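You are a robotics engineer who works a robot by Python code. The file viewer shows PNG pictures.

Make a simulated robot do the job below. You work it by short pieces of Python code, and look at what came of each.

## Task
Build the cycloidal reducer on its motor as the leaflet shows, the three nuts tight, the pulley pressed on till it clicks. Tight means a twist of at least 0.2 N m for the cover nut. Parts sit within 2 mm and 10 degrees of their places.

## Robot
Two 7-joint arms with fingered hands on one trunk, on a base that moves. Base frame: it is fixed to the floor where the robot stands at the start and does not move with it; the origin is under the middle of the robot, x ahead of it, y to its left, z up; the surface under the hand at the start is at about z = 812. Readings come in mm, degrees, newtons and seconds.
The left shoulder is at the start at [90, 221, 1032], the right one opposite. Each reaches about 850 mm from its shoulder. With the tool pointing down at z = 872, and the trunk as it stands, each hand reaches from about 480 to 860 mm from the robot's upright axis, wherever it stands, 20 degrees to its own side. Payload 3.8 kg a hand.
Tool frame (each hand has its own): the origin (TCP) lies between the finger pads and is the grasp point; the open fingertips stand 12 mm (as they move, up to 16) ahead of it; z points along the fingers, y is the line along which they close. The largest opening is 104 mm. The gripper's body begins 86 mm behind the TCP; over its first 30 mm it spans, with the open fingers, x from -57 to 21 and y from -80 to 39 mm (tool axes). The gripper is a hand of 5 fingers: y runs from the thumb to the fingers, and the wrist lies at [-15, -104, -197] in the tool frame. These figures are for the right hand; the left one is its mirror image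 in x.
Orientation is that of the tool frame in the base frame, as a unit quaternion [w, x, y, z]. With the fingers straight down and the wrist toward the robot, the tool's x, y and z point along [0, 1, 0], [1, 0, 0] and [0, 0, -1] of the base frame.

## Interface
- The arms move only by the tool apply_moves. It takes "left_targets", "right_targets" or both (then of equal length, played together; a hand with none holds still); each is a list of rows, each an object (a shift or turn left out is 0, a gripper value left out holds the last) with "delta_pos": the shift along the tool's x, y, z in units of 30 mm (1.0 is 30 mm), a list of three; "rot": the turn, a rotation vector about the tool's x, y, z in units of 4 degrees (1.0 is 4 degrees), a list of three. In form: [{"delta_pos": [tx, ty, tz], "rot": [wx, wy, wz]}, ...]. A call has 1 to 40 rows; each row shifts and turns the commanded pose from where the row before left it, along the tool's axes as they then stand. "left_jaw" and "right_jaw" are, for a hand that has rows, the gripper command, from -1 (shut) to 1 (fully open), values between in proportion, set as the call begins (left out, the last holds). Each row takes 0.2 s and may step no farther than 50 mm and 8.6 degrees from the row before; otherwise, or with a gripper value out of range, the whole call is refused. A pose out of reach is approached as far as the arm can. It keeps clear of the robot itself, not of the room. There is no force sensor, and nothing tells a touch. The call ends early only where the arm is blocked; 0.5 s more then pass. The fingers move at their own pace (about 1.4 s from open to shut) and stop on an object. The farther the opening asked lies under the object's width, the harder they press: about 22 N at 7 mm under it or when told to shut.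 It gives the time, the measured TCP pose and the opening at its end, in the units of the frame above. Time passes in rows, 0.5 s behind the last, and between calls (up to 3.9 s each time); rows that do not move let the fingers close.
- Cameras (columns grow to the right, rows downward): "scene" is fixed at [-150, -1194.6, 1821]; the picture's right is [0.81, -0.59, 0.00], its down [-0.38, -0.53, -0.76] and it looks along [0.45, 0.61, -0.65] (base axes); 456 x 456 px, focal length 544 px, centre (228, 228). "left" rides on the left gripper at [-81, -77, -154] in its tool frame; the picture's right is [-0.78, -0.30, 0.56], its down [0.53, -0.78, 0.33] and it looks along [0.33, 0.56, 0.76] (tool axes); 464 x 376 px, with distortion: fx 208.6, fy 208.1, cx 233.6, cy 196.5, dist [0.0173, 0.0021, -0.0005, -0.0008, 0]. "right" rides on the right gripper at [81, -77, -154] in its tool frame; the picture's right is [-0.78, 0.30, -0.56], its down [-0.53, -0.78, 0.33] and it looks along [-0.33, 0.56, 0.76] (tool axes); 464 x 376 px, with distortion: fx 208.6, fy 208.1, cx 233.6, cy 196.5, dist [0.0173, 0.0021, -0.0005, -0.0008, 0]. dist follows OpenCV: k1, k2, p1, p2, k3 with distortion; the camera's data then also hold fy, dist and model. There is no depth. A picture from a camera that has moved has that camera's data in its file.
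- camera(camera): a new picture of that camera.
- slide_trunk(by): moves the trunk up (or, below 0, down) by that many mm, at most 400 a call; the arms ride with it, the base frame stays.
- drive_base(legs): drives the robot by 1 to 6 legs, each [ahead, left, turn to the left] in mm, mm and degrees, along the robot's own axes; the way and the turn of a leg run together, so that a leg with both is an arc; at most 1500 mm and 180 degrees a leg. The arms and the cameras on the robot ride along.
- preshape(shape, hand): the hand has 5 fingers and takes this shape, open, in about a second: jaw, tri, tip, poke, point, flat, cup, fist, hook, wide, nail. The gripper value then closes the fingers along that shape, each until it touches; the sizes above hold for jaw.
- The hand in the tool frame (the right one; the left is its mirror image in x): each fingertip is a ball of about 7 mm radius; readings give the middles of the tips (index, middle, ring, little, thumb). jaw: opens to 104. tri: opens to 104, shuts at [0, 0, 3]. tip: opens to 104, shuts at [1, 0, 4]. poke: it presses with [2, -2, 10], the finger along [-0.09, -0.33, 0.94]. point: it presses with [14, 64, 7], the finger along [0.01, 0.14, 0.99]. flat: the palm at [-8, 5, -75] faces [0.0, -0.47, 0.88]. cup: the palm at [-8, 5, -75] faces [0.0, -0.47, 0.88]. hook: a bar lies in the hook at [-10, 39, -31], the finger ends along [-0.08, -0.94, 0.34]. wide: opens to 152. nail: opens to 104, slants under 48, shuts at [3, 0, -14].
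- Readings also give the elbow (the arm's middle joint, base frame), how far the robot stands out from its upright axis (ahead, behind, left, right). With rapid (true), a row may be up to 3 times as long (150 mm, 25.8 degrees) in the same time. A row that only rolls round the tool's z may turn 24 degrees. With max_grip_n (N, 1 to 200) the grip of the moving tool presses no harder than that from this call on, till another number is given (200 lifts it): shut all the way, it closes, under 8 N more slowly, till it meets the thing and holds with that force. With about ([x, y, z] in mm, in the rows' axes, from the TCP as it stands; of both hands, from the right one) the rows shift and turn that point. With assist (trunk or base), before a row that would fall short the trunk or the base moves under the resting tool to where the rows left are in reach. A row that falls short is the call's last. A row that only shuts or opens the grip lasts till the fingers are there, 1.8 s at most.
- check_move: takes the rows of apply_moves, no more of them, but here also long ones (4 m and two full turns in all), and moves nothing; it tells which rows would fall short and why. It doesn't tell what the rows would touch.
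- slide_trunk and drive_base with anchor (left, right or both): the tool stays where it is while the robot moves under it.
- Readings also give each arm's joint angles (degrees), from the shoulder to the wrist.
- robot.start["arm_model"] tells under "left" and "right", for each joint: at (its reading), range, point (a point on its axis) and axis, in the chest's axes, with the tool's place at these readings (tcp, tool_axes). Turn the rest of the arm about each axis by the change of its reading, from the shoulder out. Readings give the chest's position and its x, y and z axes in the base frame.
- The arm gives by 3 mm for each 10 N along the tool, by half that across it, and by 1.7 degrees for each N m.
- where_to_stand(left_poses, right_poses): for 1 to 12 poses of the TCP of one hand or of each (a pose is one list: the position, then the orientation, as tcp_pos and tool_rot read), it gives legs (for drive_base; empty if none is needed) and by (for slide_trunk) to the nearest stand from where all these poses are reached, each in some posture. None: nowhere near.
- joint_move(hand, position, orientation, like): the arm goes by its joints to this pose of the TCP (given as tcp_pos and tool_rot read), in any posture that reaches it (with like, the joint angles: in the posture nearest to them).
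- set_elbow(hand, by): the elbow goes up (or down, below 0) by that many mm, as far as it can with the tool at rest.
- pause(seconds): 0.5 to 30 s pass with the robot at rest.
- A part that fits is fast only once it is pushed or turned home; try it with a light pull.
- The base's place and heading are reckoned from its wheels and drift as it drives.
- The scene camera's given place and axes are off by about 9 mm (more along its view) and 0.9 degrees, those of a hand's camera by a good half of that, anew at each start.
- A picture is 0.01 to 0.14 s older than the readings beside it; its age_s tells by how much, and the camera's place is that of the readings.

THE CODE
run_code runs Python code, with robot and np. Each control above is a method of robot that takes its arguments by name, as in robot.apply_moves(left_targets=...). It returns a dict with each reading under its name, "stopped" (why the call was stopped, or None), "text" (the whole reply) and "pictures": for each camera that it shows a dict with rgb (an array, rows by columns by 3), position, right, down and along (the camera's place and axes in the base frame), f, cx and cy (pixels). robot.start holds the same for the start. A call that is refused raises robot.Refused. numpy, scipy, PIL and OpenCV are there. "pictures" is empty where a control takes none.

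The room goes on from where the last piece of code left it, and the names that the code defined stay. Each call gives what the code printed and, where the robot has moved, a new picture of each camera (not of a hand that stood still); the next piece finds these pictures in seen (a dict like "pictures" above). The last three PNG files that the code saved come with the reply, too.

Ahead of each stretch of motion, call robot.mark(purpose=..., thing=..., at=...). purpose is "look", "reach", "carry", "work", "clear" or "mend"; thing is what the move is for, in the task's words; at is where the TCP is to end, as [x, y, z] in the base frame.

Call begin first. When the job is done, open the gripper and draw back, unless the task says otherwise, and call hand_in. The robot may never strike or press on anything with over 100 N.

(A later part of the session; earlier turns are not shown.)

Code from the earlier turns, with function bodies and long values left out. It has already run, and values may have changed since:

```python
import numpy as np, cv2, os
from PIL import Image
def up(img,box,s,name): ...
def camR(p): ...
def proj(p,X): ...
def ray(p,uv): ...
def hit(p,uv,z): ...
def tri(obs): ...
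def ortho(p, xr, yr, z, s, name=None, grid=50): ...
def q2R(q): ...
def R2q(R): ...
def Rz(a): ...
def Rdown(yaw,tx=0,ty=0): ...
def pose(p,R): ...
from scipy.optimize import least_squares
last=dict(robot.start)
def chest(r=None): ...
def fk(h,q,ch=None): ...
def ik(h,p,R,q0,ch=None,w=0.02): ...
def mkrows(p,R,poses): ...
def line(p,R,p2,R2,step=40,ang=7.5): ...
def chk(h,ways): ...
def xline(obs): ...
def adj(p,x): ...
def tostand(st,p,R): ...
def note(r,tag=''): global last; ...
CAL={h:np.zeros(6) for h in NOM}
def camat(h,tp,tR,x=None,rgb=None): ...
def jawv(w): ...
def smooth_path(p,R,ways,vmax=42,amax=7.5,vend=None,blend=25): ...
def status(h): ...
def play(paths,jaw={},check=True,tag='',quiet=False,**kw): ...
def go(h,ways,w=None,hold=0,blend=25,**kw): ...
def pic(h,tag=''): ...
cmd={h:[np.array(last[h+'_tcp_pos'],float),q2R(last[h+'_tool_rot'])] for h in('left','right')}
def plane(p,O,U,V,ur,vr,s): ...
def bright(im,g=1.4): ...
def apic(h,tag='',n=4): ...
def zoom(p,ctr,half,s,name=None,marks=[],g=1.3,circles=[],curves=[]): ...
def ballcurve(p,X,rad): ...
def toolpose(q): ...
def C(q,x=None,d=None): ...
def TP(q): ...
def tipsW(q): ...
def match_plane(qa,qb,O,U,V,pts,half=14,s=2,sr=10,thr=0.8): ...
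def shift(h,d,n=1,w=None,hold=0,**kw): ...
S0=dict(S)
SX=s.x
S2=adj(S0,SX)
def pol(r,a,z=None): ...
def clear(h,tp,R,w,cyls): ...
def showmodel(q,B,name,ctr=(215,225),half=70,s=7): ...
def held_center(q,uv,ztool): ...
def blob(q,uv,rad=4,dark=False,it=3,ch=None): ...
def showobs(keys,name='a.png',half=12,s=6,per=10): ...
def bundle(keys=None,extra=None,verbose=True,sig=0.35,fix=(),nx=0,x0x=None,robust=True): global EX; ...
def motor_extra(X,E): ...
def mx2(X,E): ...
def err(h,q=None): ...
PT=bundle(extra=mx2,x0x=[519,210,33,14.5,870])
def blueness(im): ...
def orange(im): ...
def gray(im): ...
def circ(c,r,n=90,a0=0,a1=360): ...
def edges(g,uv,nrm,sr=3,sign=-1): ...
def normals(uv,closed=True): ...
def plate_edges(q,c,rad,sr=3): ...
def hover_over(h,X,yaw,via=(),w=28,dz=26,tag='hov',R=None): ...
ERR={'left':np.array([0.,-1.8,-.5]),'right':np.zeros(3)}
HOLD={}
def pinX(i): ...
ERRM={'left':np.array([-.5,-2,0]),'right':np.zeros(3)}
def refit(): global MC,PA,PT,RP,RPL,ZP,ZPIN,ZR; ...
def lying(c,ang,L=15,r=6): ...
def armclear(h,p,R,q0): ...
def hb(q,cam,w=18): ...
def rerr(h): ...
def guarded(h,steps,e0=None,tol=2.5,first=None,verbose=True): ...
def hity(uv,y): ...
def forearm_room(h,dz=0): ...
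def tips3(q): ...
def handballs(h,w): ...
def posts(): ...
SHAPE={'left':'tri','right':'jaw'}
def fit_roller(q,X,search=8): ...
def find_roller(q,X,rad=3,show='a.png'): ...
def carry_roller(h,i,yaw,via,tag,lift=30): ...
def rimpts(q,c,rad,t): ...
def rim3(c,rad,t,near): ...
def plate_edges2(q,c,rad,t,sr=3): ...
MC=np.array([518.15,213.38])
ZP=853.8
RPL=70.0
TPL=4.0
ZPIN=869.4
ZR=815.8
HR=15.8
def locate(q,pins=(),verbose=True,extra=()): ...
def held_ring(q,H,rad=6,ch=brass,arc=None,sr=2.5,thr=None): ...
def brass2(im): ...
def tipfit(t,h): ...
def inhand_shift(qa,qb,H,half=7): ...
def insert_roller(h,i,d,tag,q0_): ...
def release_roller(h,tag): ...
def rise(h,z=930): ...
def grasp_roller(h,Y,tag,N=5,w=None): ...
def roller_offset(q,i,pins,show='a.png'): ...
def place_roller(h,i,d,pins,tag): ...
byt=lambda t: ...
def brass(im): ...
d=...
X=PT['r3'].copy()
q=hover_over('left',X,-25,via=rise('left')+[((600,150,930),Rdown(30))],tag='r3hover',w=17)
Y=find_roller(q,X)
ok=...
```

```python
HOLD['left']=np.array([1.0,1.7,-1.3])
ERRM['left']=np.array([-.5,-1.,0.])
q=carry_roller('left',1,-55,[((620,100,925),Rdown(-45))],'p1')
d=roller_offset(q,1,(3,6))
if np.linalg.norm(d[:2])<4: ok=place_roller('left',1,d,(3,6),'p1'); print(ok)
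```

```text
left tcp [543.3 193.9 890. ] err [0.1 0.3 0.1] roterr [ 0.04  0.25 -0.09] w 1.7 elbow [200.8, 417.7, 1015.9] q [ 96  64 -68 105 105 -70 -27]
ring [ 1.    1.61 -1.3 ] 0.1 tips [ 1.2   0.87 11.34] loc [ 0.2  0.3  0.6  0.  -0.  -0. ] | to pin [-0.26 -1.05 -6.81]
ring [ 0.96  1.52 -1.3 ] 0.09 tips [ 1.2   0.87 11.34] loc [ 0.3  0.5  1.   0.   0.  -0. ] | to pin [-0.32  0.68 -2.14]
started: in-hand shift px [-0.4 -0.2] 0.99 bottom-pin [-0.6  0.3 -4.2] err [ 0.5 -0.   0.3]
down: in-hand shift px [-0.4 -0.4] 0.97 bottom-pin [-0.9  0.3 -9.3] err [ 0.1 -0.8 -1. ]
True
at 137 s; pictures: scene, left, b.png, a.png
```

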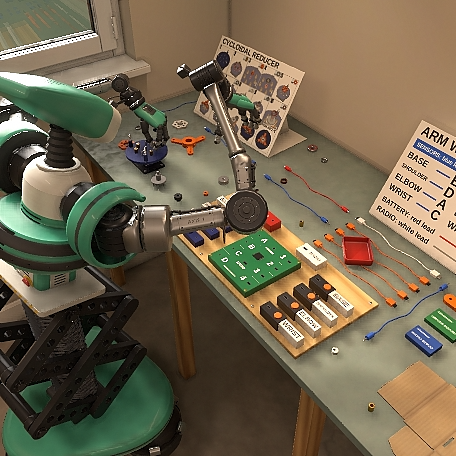

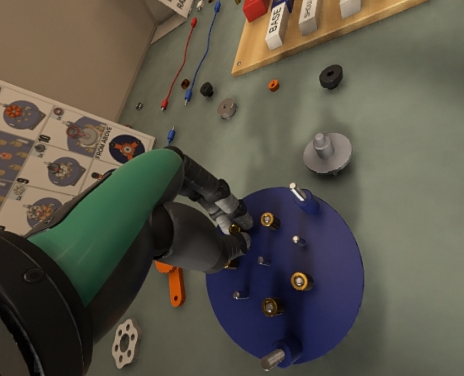

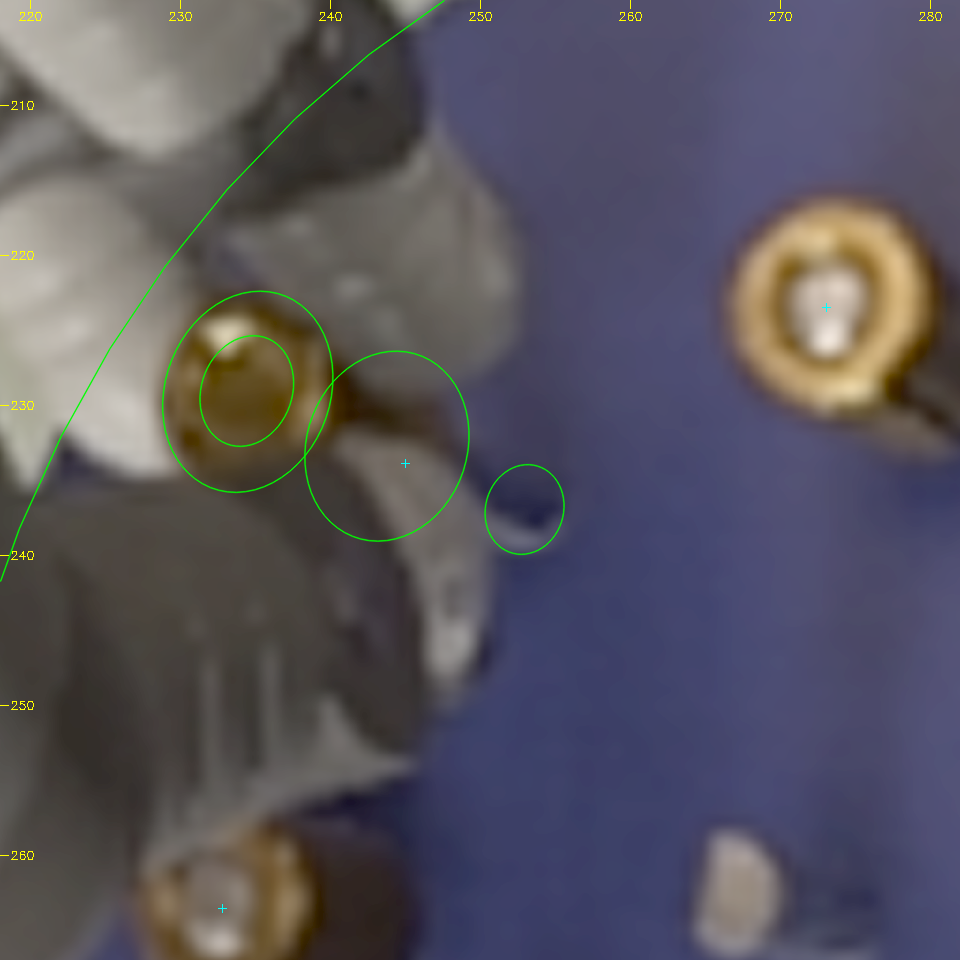

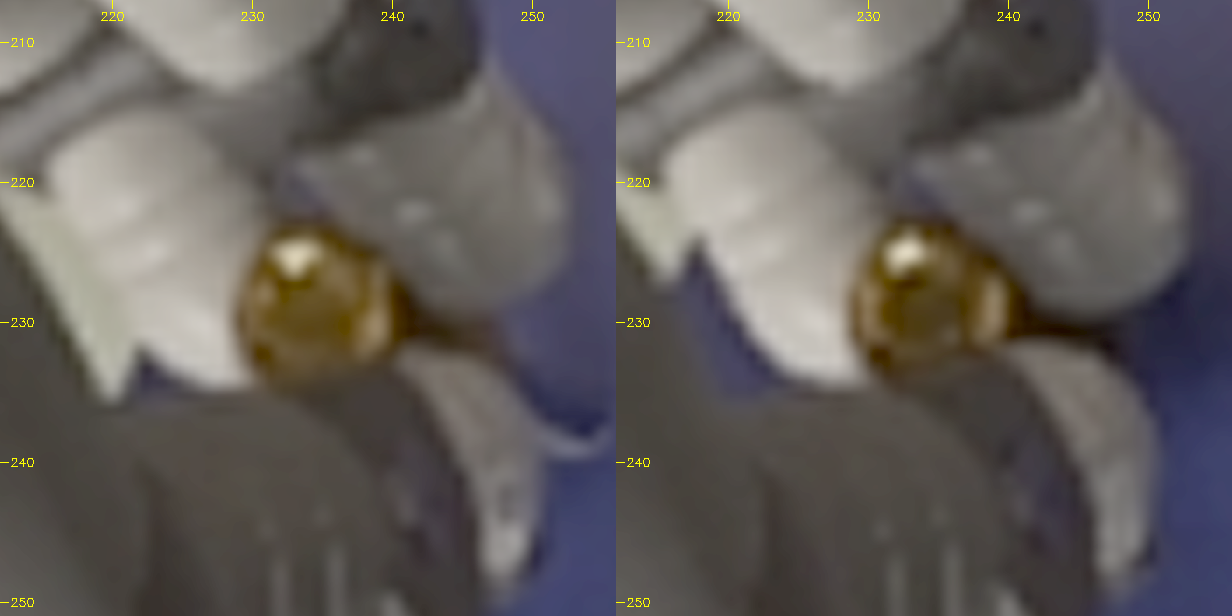

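```python
q=release_roller('left','p1rel'); zoom(q,(243,232),25,12,'c.png',g=1.8); done={0,1,2,4,5}
qr=byt('park1')
X6=hit(C(qr),blob(qr,(240.3,254.5),2,True),812); print('r6 right cam',X6,'scene',hit(S2,(100+1007/5-.4,90+660/5-.4),ZR))
for t in('p2','ly1','n2'):
    a=byt(t); uv=proj(C(a),np.array([718,-338,ZR])); print(t,uv.round(1),fit_roller(a,np.array([718,-338,ZR]),6).round(1))
print('r7',hit(S2,(240+657/5-.4,180+1126/5-.4),ZR),'wecc',hit(S2,(240+475/5-.4,180+852/5-.4),808))
ortho(adj(S0,SX),(350,900),(-1000,-200),806,1.6,'a.png',50)
Image.fromarray(np.hstack([zoom(qr,c_,30,9,g=1.4,curves=[]) for c_ in((245,185),(212,305))])).save('b.png')
print(last['right_fingertips'])
```

```text
r6 right cam [ 717.20550872 -336.23803974  812.        ] scene [ 716.38934504 -334.86395885  815.8       ]
bore blob far from silhouette [172.05549027  69.88564818] [173.25353345  71.797945  ]
p2 [172.1  69.9] [ 718.  -338.   815.8]
bore blob far from silhouette [165.85779986  97.44919524] [167.60501938  98.59541342]
ly1 [164.9  97.4] [ 713.7 -331.4  815.8]
bore blob far from silhouette [143.2942996   83.04547821] [144.62278607  84.57187347]
n2 [143.3  84. ] [ 717.4 -341.8  815.8]
r7 [ 439.38541841 -862.22477936  815.8       ] wecc [ 480.88410167 -714.85286946  808.        ]
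[[6.2, 58.3, 2.4], [-11.4, 58.7, 4.4], [-27.4, 59.5, 0.2], [-43.5, 57.3, -19.0], [0.0, -59.1, 2.1]]
at 139 s; pictures: scene, left, c.png, a.png, b.png
```

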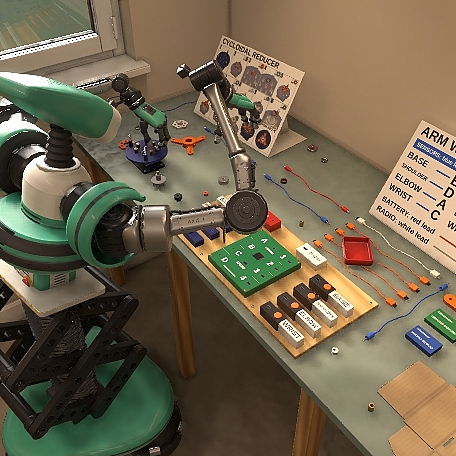

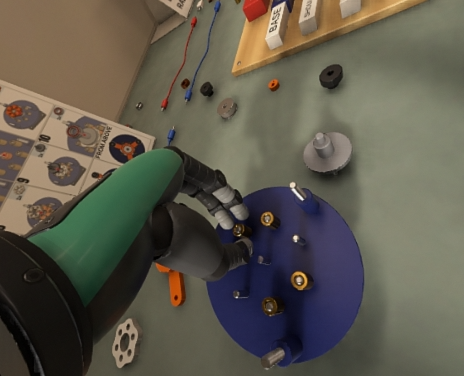

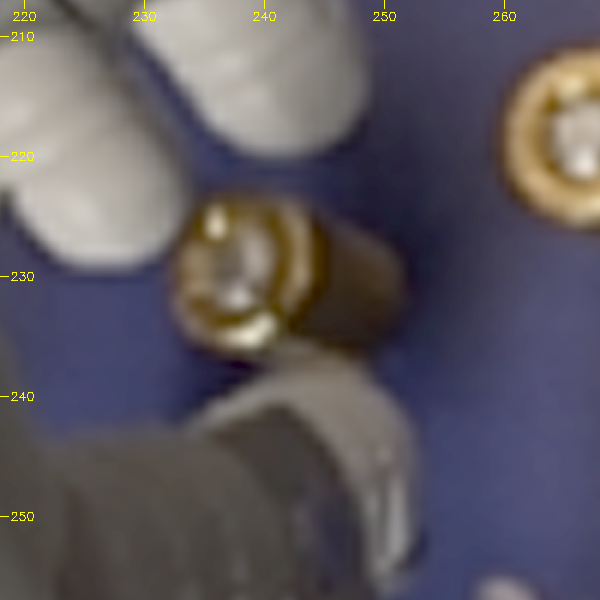

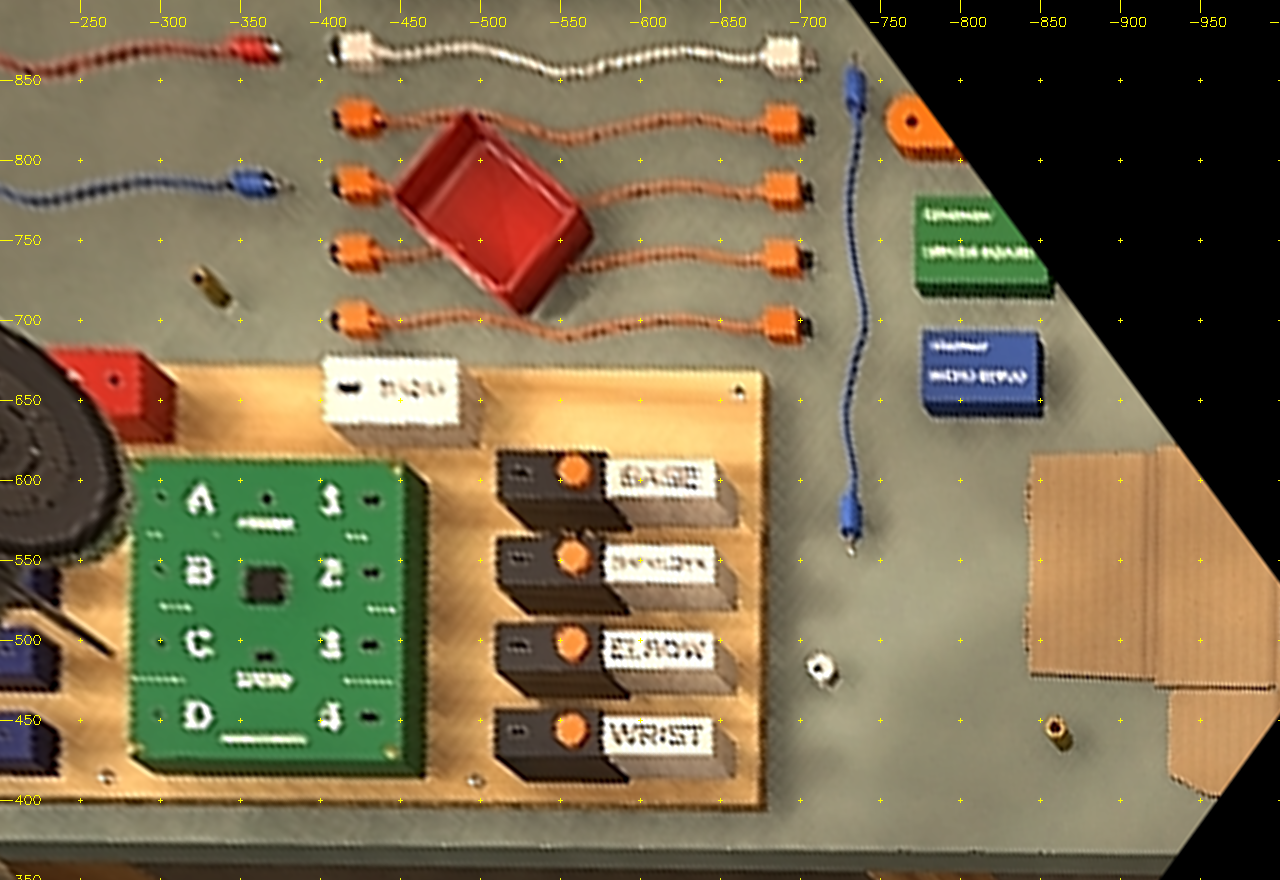

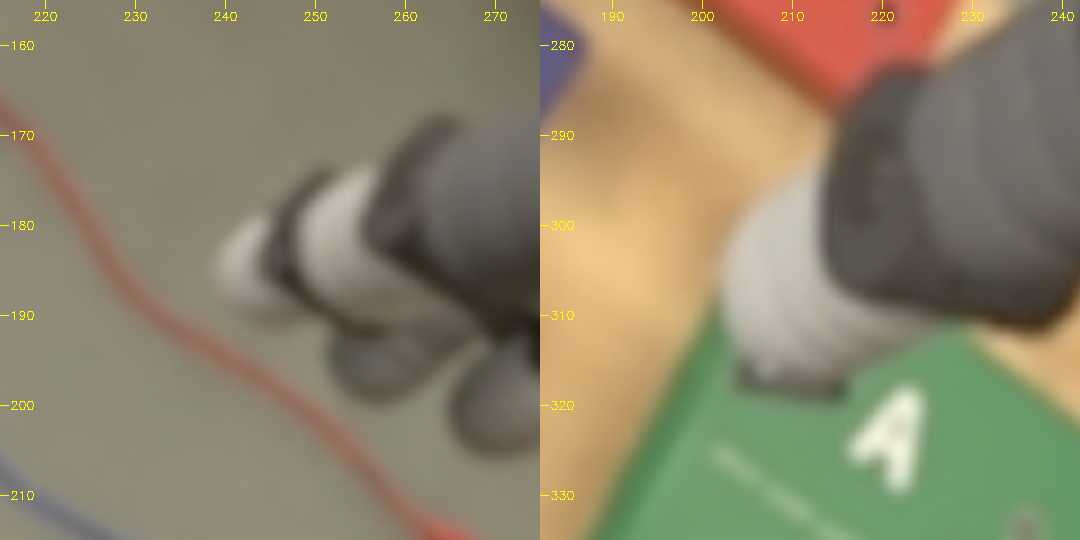

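```python
r=robot.preshape(shape='tri',hand='right'); note(r); SHAPE['right']='tri'
X=np.array([716.,-335,ZR])
pl=smooth_path(*cmd['left'],rise('left',935)+[((590,385,925),Rdown(5))])
pr=smooth_path(*cmd['right'],[(X+[0,0,90],Rdown(0)),(X+[0,0,42],Rdown(0),25)])
robot.mark(purpose='reach',thing='roller',at=list(X))
play({'left':pl+[pl[-1]]*2,'right':pr+[pr[-1]]*2},jaw={'right':26})
ql=apic('left','parkL'); q=apic('right','r6hover',6)
zoom(q,(228,232),45,11,'a.png',curves=[ballcurve(q,X_,7) for X_ in tips3(q)],circles=[(X,6),(X-[0,0,HR],6)],g=1.5); print(last['right_fingertips'])
```

```text
left tcp [589.  386.4 925.1] err [-1.   1.4  0.1] roterr [-0.01  0.16  0.11] w 16.2 elbow [169.0, 428.0, 1031.5] q [102  72 -70  94  79 -71  17]
right tcp [ 719.8 -332.3  858. ] err [3.8 2.7 0.2] roterr [ 0.08 -0.08  0.  ] w 25.9 elbow [345.2, -531.2, 1001.9] q [  86   70  -62  101 -119   71 -138]
[[9.3, 19.6, 4.2], [-9.3, 20.2, 4.3], [-25.5, -7.1, -55.4], [-35.5, -7.8, -62.1], [-0.3, -21.5, 3.0]]
at 143 s; pictures: scene, right, left, a.png
```

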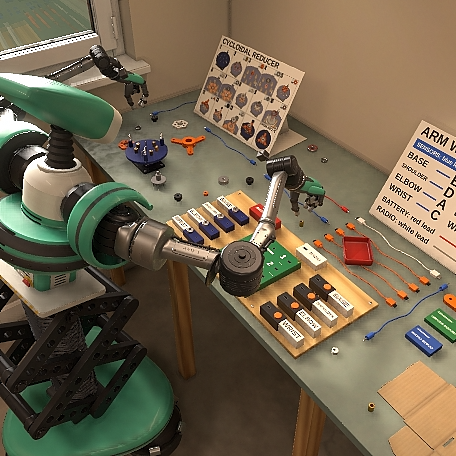

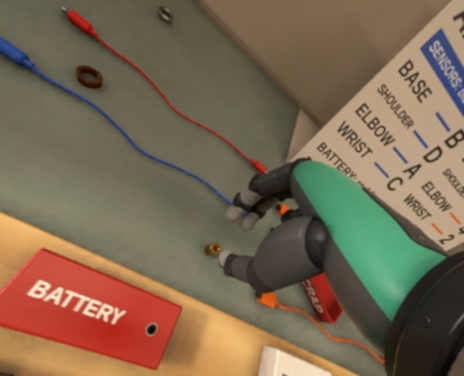

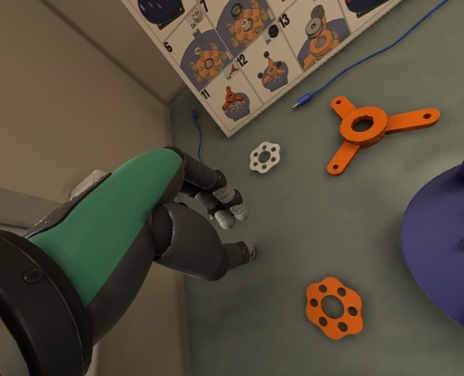

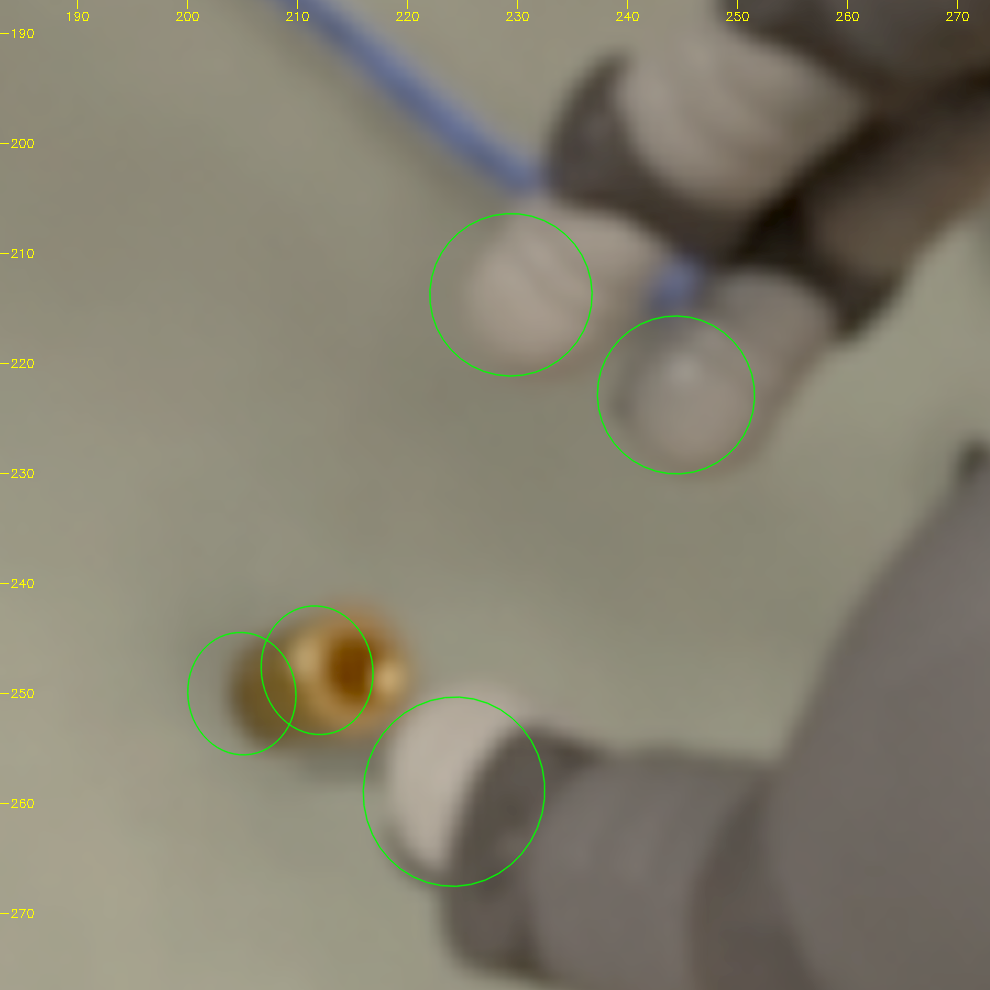

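```python
q6=q; qp0=byt('park0')
# freeze the left calibration and the known points
KN={'r2':np.array([611.8,4.1,ZR]),'r3':np.array([709.1,-1.7,ZR]),'covF':PT['covF'],'covR':PT['covR']}
g3=byt('r3g'); h3=byt('r3hover'); n10=byt('n10'); t1=byt('t1')
def seeds(X,tags,half=14,s=7):
    return np.hstack([zoom(byt(t),np.array(X,float),half,s,marks=[np.array(X,float)],g=1.5) for t in tags])
tags=['r4hover','n10','r3hover','p2','park1','r6hover']
Image.fromarray(np.vstack([seeds(X_,tags) for X_ in ((1003,-130,806),(815,-142,807),(1022,-53,808),(875,-88,804),(657,-117,812))])).save('a.png')
Image.fromarray(np.hstack([zoom(qr,KN[k],12,8,marks=[KN[k]],g=1.5) for k in KN])).save('b.png')
```

```text
at 143 s; pictures: a.png, b.png
```

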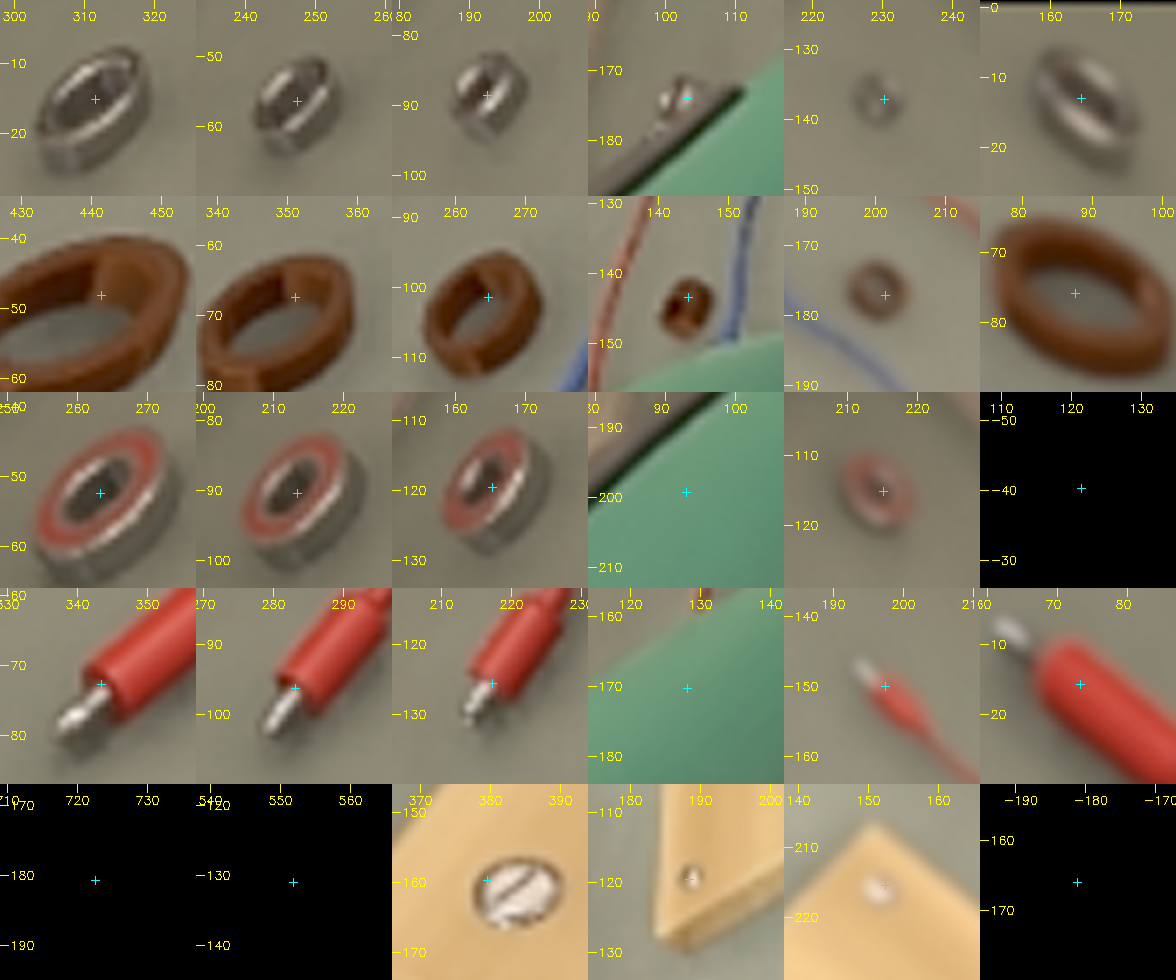

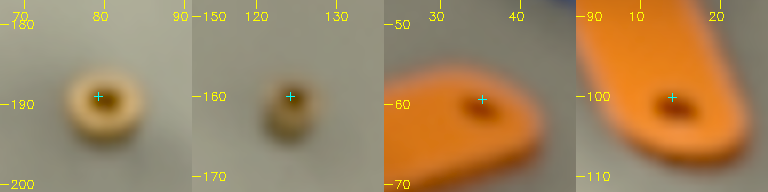

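```python
def T_(l): return tri([(C(byt(t)),uv) for t,uv in l])
silv,res=T_([('r4hover',(311.0,15.3)),('n10',(246.9,56.2)),('r3hover',(192.6,87.9)),('p2',(102.3,173.7))]); print(silv,res)
redb,res=T_([('r4hover',(262.9,51.8)),('n10',(212.8,89.9)),('r3hover',(164.3,118.6))]); print(redb,res)
screw,res=T_([('r3hover',(384.2,161.3)),('p2',(189,119.3))]); print(screw,res)
silv=hit(C(byt('r4hover')),(311.0,15.3),806); redb=hit(C(byt('r4hover')),(262.9,51.8),808); print(silv,redb)
RO=[(qr,KN['r2'],(80.2,189.6)),(qr,KN['r3'],(124.4,160.2)),(qr,KN['covF'],(35.0,60.6)),(qr,KN['covR'],(14.3,101.5)),(qr,screw,(151.3,216.1)),(qr,silv,(229.5,136.9)),(qr,redb,(214.2,114.6)),(q6,silv,(164.9,13.3))]
RT=[(q6,0,(230.4,214.3)),(q6,1,(245.2,223.3)),(q6,4,(226.8,259.0))]
def cal_right(RO,RT,free=(),rims=()):
    pics=[]
    for a in [o[0] for o in RO]+[o[0] for l in free for o in l[1]]+list(rims):
        if not any(a is b for b in pics): pics.append(a)
    idx=lambda a:[i for i,b in enumerate(pics) if b is a][0]
    v=np.r_[CAL['right'],np.concatenate([a.get('d',np.zeros(6)) for a in pics]),np.concatenate([l[0][:2] for l in free]) if free else []]; n1=6+6*len(pics)
    for it in range(2 if rims else 1):
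        E_=[plate_edges2(a,np.r_[MC,ZP],RPL,TPL,4) for a in rims]
        def f(v):
            x=v[:6]; D=v[6:n1].reshape(-1,6); r=[x/[4,4,4,.5,.5,.5],(D/[.5,.5,.5,.12,.12,.12]).ravel()]
            for a,X,uv in RO: r.append((proj(C(a,x,D[idx(a)]),X)-uv)/.5)
            for a,i,uv in RT: r.append((proj(camat('right',np.zeros(3),np.eye(3),x),a['tips'][i])-uv)/.8)
            for (X,l),xy in zip(free,v[n1:].reshape(-1,2)):
                for a,uv in l: r.append((proj(C(a,x,D[idx(a)]),np.r_[xy,X[2]])-uv)/.4)
            for a,(i,e,n,near) in zip(rims,E_): r.append(np.sum((proj(C(a,x,D[idx(a)]),rim3(np.r_[MC,ZP],RPL,TPL,near)[i])-e)*n,1)/.8)
            return np.concatenate(r)
        s=least_squares(f,v,loss='soft_l1'); v=s.x
        CAL['right']=v[:6].copy()
        for a,d in zip(pics,v[6:n1].reshape(-1,6)): a['d']=d.copy()
    print('CAL',v[:6].round(2),'sd',np.sqrt(np.diag(np.linalg.inv(s.jac.T@s.jac)))[:6].round(2))
    print([(a['tag'],a['d'].round(1).tolist()) for a in pics]); print('res',np.array([proj(C(a),X)-uv for a,X,uv in RO]).round(1).tolist(),[np.round(proj(camat('right',np.zeros(3),np.eye(3)),a['tips'][i])-uv,1).tolist() for a,i,uv in RT])
    return v[n1:].reshape(-1,2)
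FREE=[(np.array([716,-336,ZR]),[(q6,blob(q6,(215,247.7),3,True))])]
print(cal_right(RO,RT,FREE))
Y=find_roller(q6,np.array([715,-337,ZR])); print(Y)
```

```text
[1002.68160689 -129.70517432  807.2707152 ] [array([ 0.3, -0.8]), array([ 0.2, -0.3]), array([-0.5,  0.3]), array([0.4, 0.2])]
[1021.69887925  -53.03019463  810.01788557] [array([-0.1, -0.4]), array([-0. , -0.2]), array([0.2, 0.4])]
[ 654.036883   -116.31711513  812.6206788 ] [array([-1.2,  0.2]), array([ 0.2, -0.3])]
[1003.6980666  -129.53991217  806.        ] [1024.26917363  -53.43716385  808.        ]
CAL [ 3.4  -0.96 -1.93  0.02 -0.16  0.36] sd [1.4  0.8  1.24 0.16 0.21 0.16]
[('park1', [-0.0, -0.2, 0.2, 0.0, -0.0, -0.0]), ('r6hover', [-0.1, 0.0, -0.2, -0.0, 0.0, 0.0])]
res [[-0.1, 0.1], [0.1, 0.3], [-0.1, -0.3], [-0.1, -0.2], [0.5, 0.1], [0.1, -0.1], [0.8, 0.3], [-0.2, 0.2]] [[0.2, -0.0], [0.1, -0.2], [-0.9, -0.3]]
[[ 716.83341328 -336.65276463]]
[ 716.75105942 -336.68370929  815.8       ]
at 143 s; pictures: a.png
```

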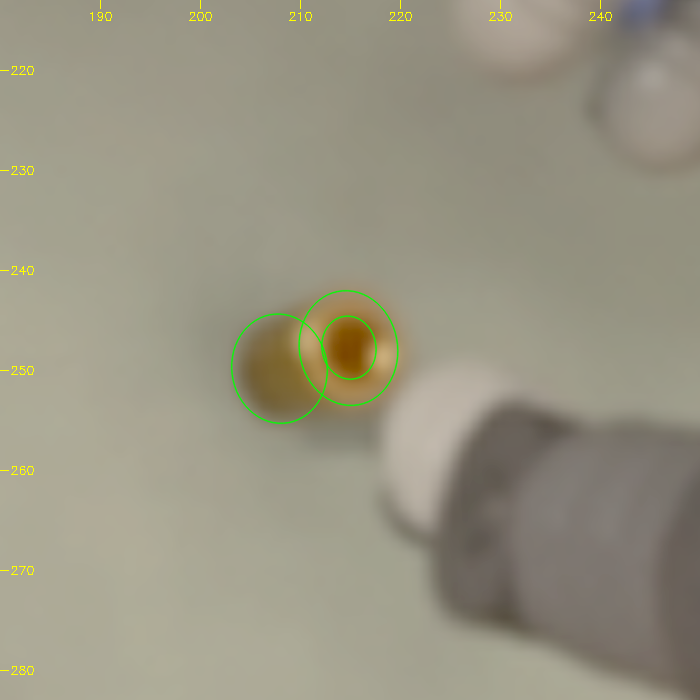

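```python
ok=grasp_roller('right',Y,'r6'); print(ok)
a=byt('r6h'); Image.fromarray(cv2.resize(((brass2(a['rgb'])[215:255,215:255]-.1)/.2*255).astype(np.uint8),None,fx=12,fy=12,interpolation=cv2.INTER_CUBIC)).save('c.png')
```

```text
right tcp [ 713.7 -336.2  814. ] err [ 1.1  2.7 -0.6] roterr [ 0.08 -0.08  0.  ] w 25.9 elbow [334.6, -536.2, 991.4] q [  81   71  -64  102 -122   65 -136]
offset before closing [1.7 1.7 1.2]
right tcp [ 717.6 -336.9  812.6] err [ 3.3  0.3 -2. ] roterr [ 0.08 -0.08  0.  ] w 5.1 elbow [337.0, -538.8, 989.4] q [  82   71  -64  102 -122   65 -136]
ring [-0.68  2.51 -2.33] 0.17 tipfit [ 0.25  1.51 11.43] tips [8.8, 9.1, 3.3] [-9.6, 7.3, 3.5] [-0.4, -9.9, 3.0]
True
at 146 s; pictures: scene, right, b.png, c.png
```

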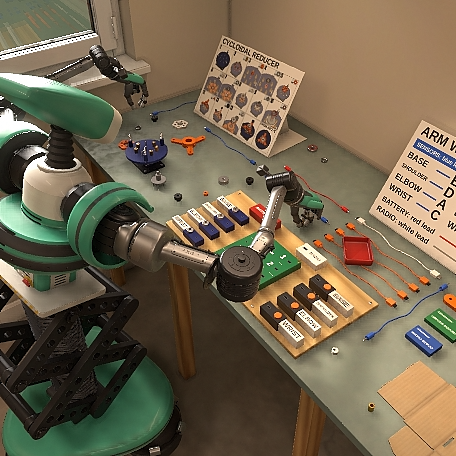

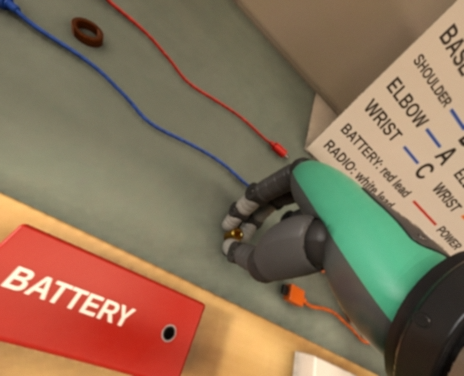

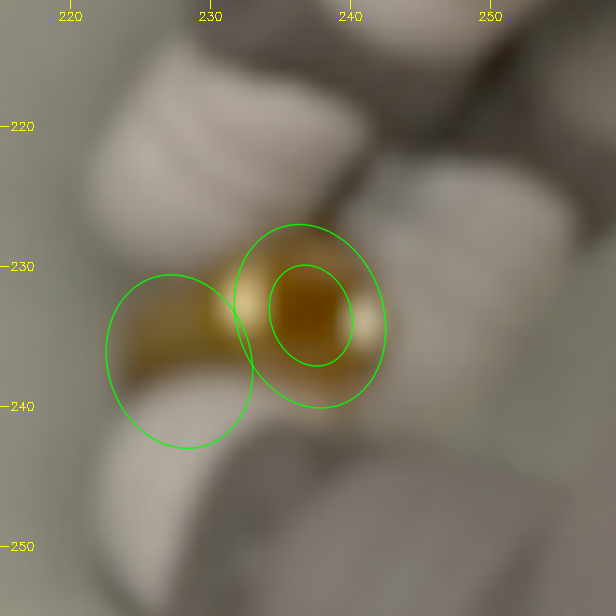

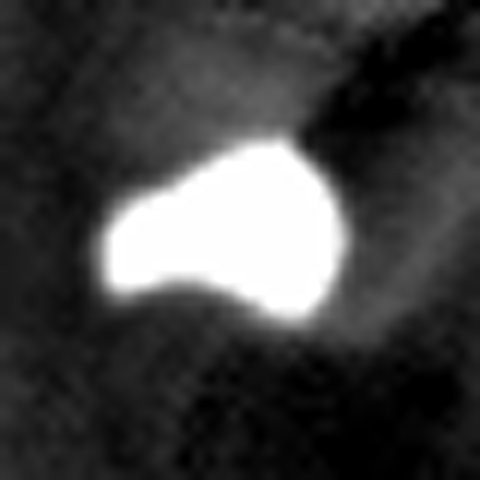

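```python
HOLD['right']=np.array([-.1,2.0,-2.3]); ERRM['right']=np.array([1.5,1.5,0.])
q=carry_roller('right',6,52,[((690,-290,925),Rdown(5)),((570,120,935),Rdown(45))],'p6')
if q is not None:
    print(cal_right(RO,RT,FREE,rims=[q]))
    d=roller_offset(q,6,())
    zoom(q,(205,255),70,7,'b.png',marks=[pinX(k) for k in range(7)]+[np.r_[MC,ZPIN]],circles=[(np.r_[MC,ZP],RPL)],g=1.5)
```

```text
right tcp [533.4 243.2 887.5] err [ 2.9  2.3 -1.4] roterr [ 0.    0.   -0.07] w 2.0 elbow [444.7, -174.8, 1061.1] q [ 111   -8  -87   71 -110   65 -138]
CAL [ 3.55 -1.12 -0.99 -0.1  -0.13  0.38] sd [0.74 0.68 0.61 0.15 0.15 0.13]
[('park1', [-0.2, -0.3, 0.2, 0.0, 0.0, -0.0]), ('r6hover', [-0.1, -0.0, -0.2, -0.0, 0.1, 0.0]), ('p6', [-0.4, 0.5, -0.3, 0.1, -0.0, -0.0])]
res [[-0.1, 0.2], [0.2, 0.4], [-0.2, -0.3], [-0.2, -0.2], [0.6, 0.3], [0.2, 0.0], [0.8, 0.3], [-0.2, 0.2]] [[0.8, 0.0], [0.7, -0.1], [-0.2, -0.1]]
[[ 716.7493231  -336.07103944]]
ring [ 0.09  0.89 -2.3 ] 0.4 tips [ 0.78  0.19 11.56] loc [-0.4  0.5 -0.3  0.1 -0.1 -0. ] | to pin [ 0.46 -0.34 -4.89]
at 150 s; pictures: scene, right, a.png, b.png
```

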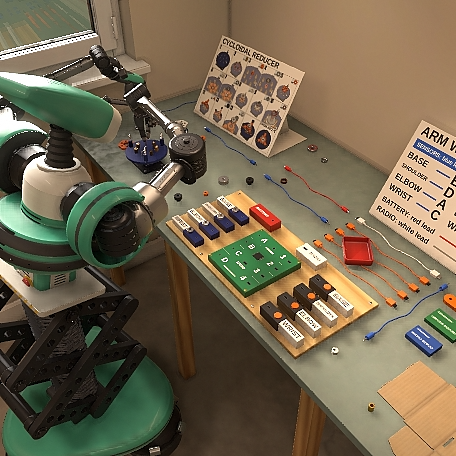

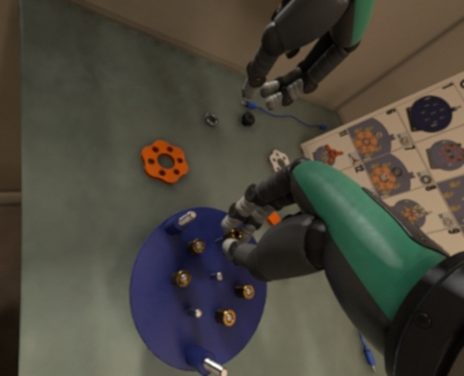

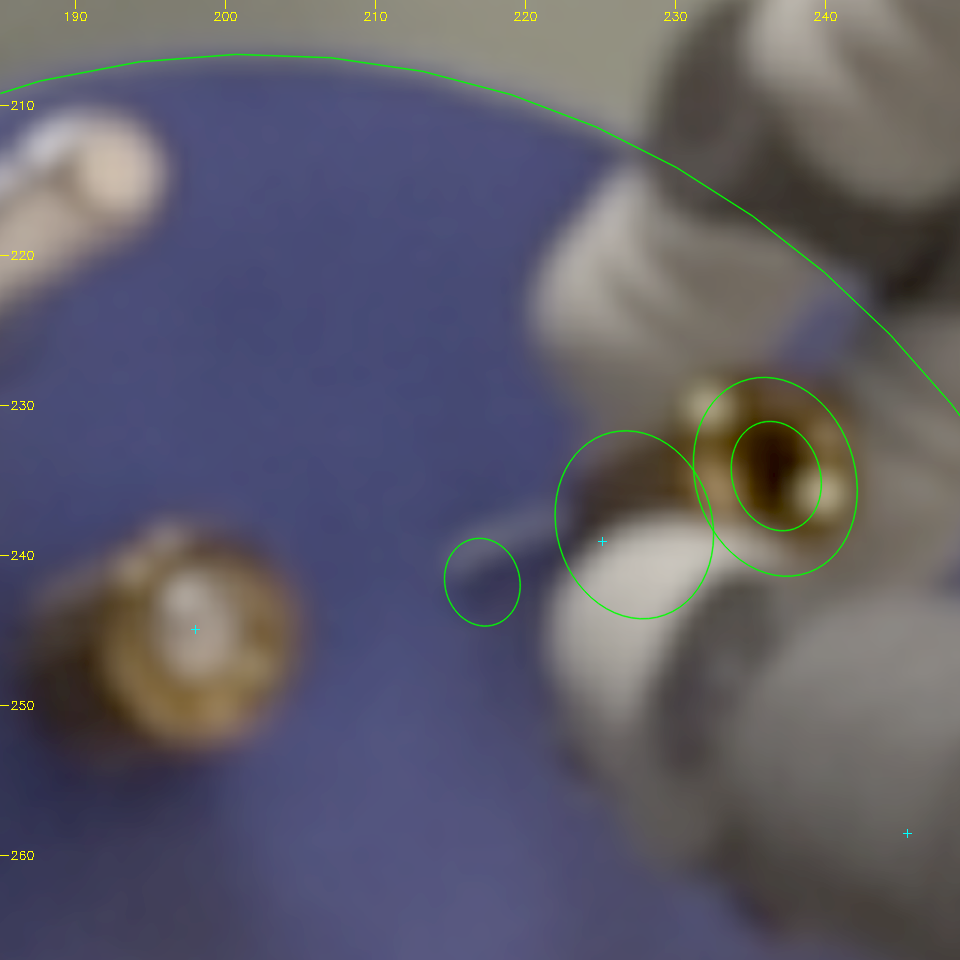

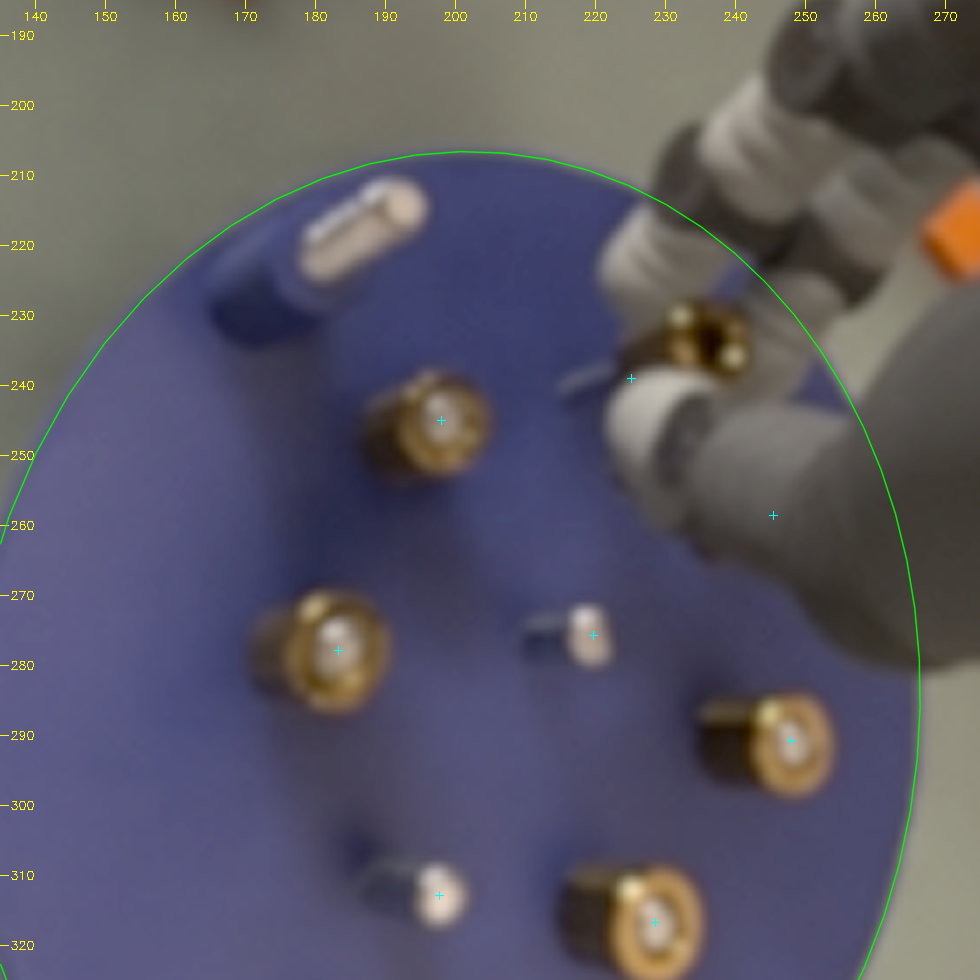

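```python
def roller_offset(q,i,pins,show='a.png'):
    h=q['hand']; locate(q,pins,verbose=False); tp,R=TP(q); ct=camat(h,np.zeros(3),np.eye(3))
    H1,e,res=held_ring(q,HOLD[h],ch=brass2,arc=(-20,115) if h=='left' else (65,200))
    H1[:2]-=np.array([.3 if h=='left' else -.3,.3]); H2=tipfit(q['tips'],h)
    H3=held_center(q,blob(q,proj(ct,HOLD[h]),3,True),HOLD[h][2])
    H=H1.copy(); H[:2]=.35*H1[:2]+.15*H2[:2]+.5*H3[:2]
    top=tp+R@H; bot=tp+R@(H+[0,0,HR]); d=pinX(i)-bot; HOLD[h]=H
    print('ring',H1.round(2),'tips',H2.round(2),'bore',H3.round(2),'loc',q['d'].round(1),'| to pin',d.round(2)); 
    if show: zoom(q,(250,235) if h=='left' else (222,237),25,15,show,circles=[(top,6),(top,3.3),(bot,6),(np.r_[MC,ZP],RPL),(np.r_[pinX(i)[:2],ZP],3)],marks=[pinX(k) for k in range(7)],g=1.7)
    return d
d=roller_offset(q,6,(3,),None)
ok=place_roller('right',6,d,(3,),'p6'); print(ok)
```

```text
ring [ 0.1  0.9 -2.3] tips [ 0.78  0.19 11.56] bore [ 1.06  1.12 -2.3 ] loc [-0.4  0.5 -0.3  0.1 -0.1 -0. ] | to pin [ 0.63 -0.75 -4.9 ]
ring [-0.08  0.83 -2.3 ] tips [ 0.78  0.17 11.57] bore [ 0.96  1.07 -2.3 ] loc [-0.1  0.9 -0.6  0.1 -0.1 -0. ] | to pin [ 0.33  1.5  -3.67]
started: in-hand shift px [ 0.  -0.2] 0.98 bottom-pin [-0.3 -0.4 -3.3] err [3.  0.1 1. ]
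down: in-hand shift px [ 0.  -0.2] 0.96 bottom-pin [ 0.1 -0.1 -9. ] err [2.4 0.9 0.3]
True
at 153 s; pictures: scene, right, b.png, a.png
```

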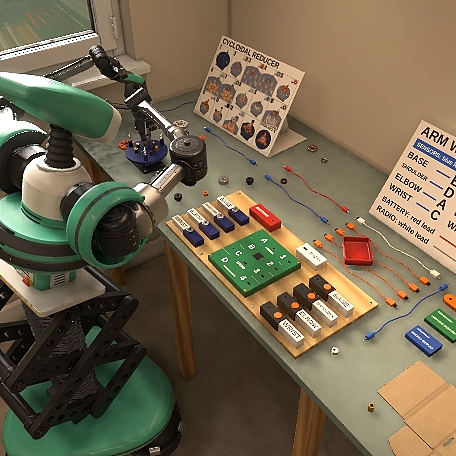

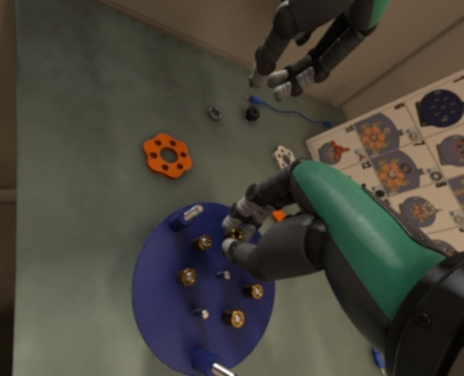

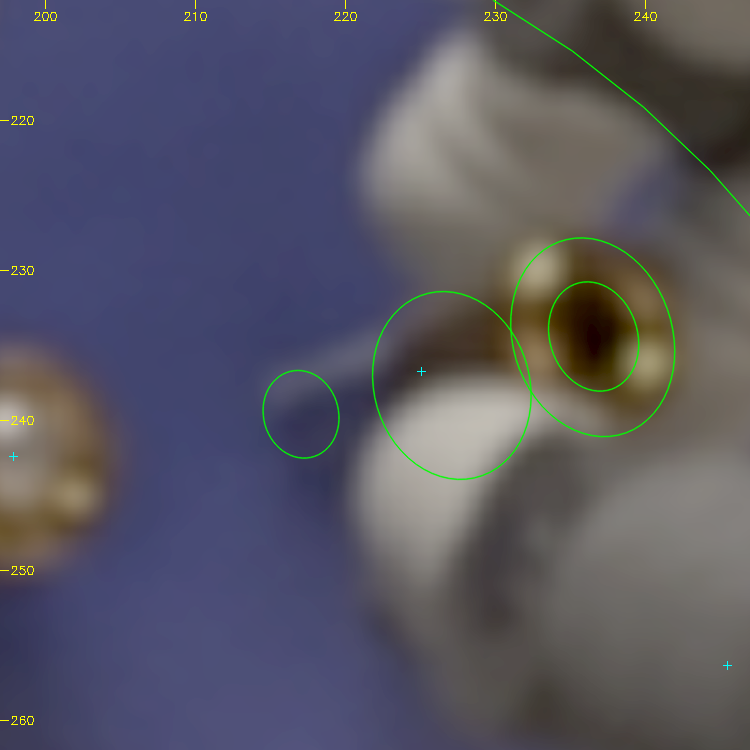

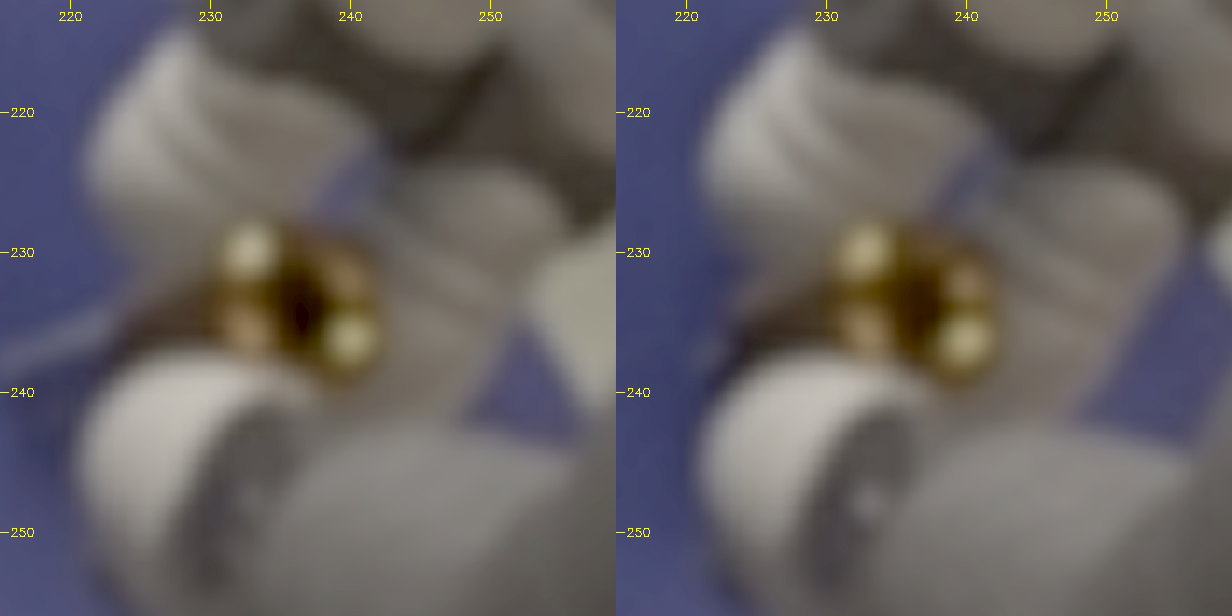

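```python
q=release_roller('right','p6rel'); zoom(q,(228,237),25,12,'c.png',g=1.6); done={0,1,2,4,5,6}
X=np.array([439.4,-862,ZR]); ERR['right']=np.array([2.,1.5,0])
robot.mark(purpose='reach',thing='roller',at=list(X))
def hover_over(h,X,yaw,via=(),w=28,dz=26,tag='hov',R=None,blend=25):
    R=Rdown(yaw) if R is None else R; e=ERR[h]
    r=go(h,list(via)+[(np.r_[X[:2],X[2]+dz+25]-e,R),(np.r_[X[:2],X[2]+dz]-e,R,25)],w=w,hold=2,blend=blend)
    return apic(h,tag,6 if h=='right' else 4) if r else None
ways=rise('right',935)+[((600,20,935),Rdown(30)),((610,-300,930),Rdown(-10)),((540,-650,915),Rdown(-45))]
print(len(smooth_path(*cmd['right'],ways+[(X+[0,0,55],Rdown(-62)),(X+[0,0,30],Rdown(-62),25)])))
```

```text
31
at 155 s; pictures: scene, right, c.png
```

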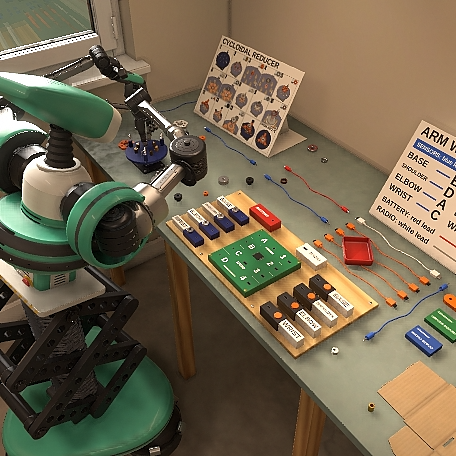

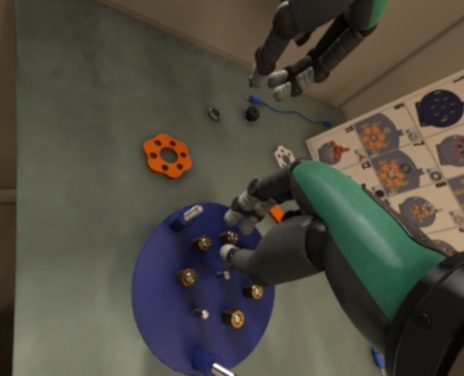

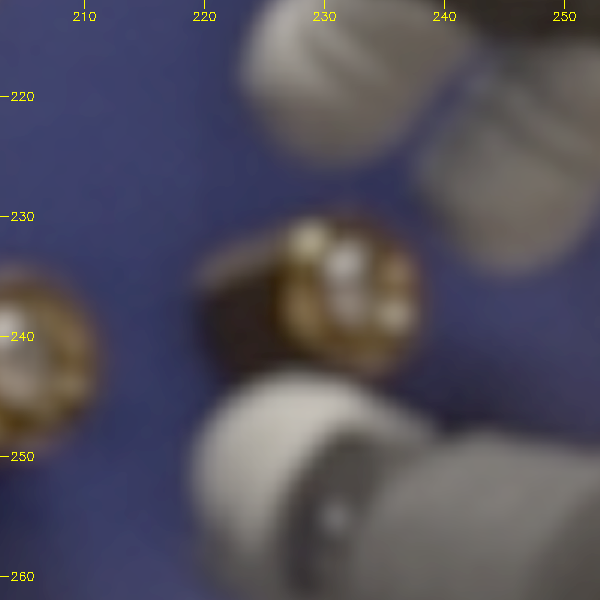

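```python
q=hover_over('right',X,-62,via=ways,tag='r7hover',w=17,dz=32)
if q is not None:
    Y=find_roller(q,X,5); print(X,Y,err('right'))
```

```text
right tcp [ 439.1 -862.4  848. ] err [1.7 1.1 0.2] roterr [ 0.14 -0.08  0.24] w 14.1 elbow [121.7, -575.8, 1000.3] q [ 120  118  -91   76 -117   67 -148]
[ 439.4 -862.   815.8] [ 434.94218478 -864.35075363  815.8       ] [1.6617389  1.19298505 0.48162981]
at 162 s; pictures: scene, right, a.png
```

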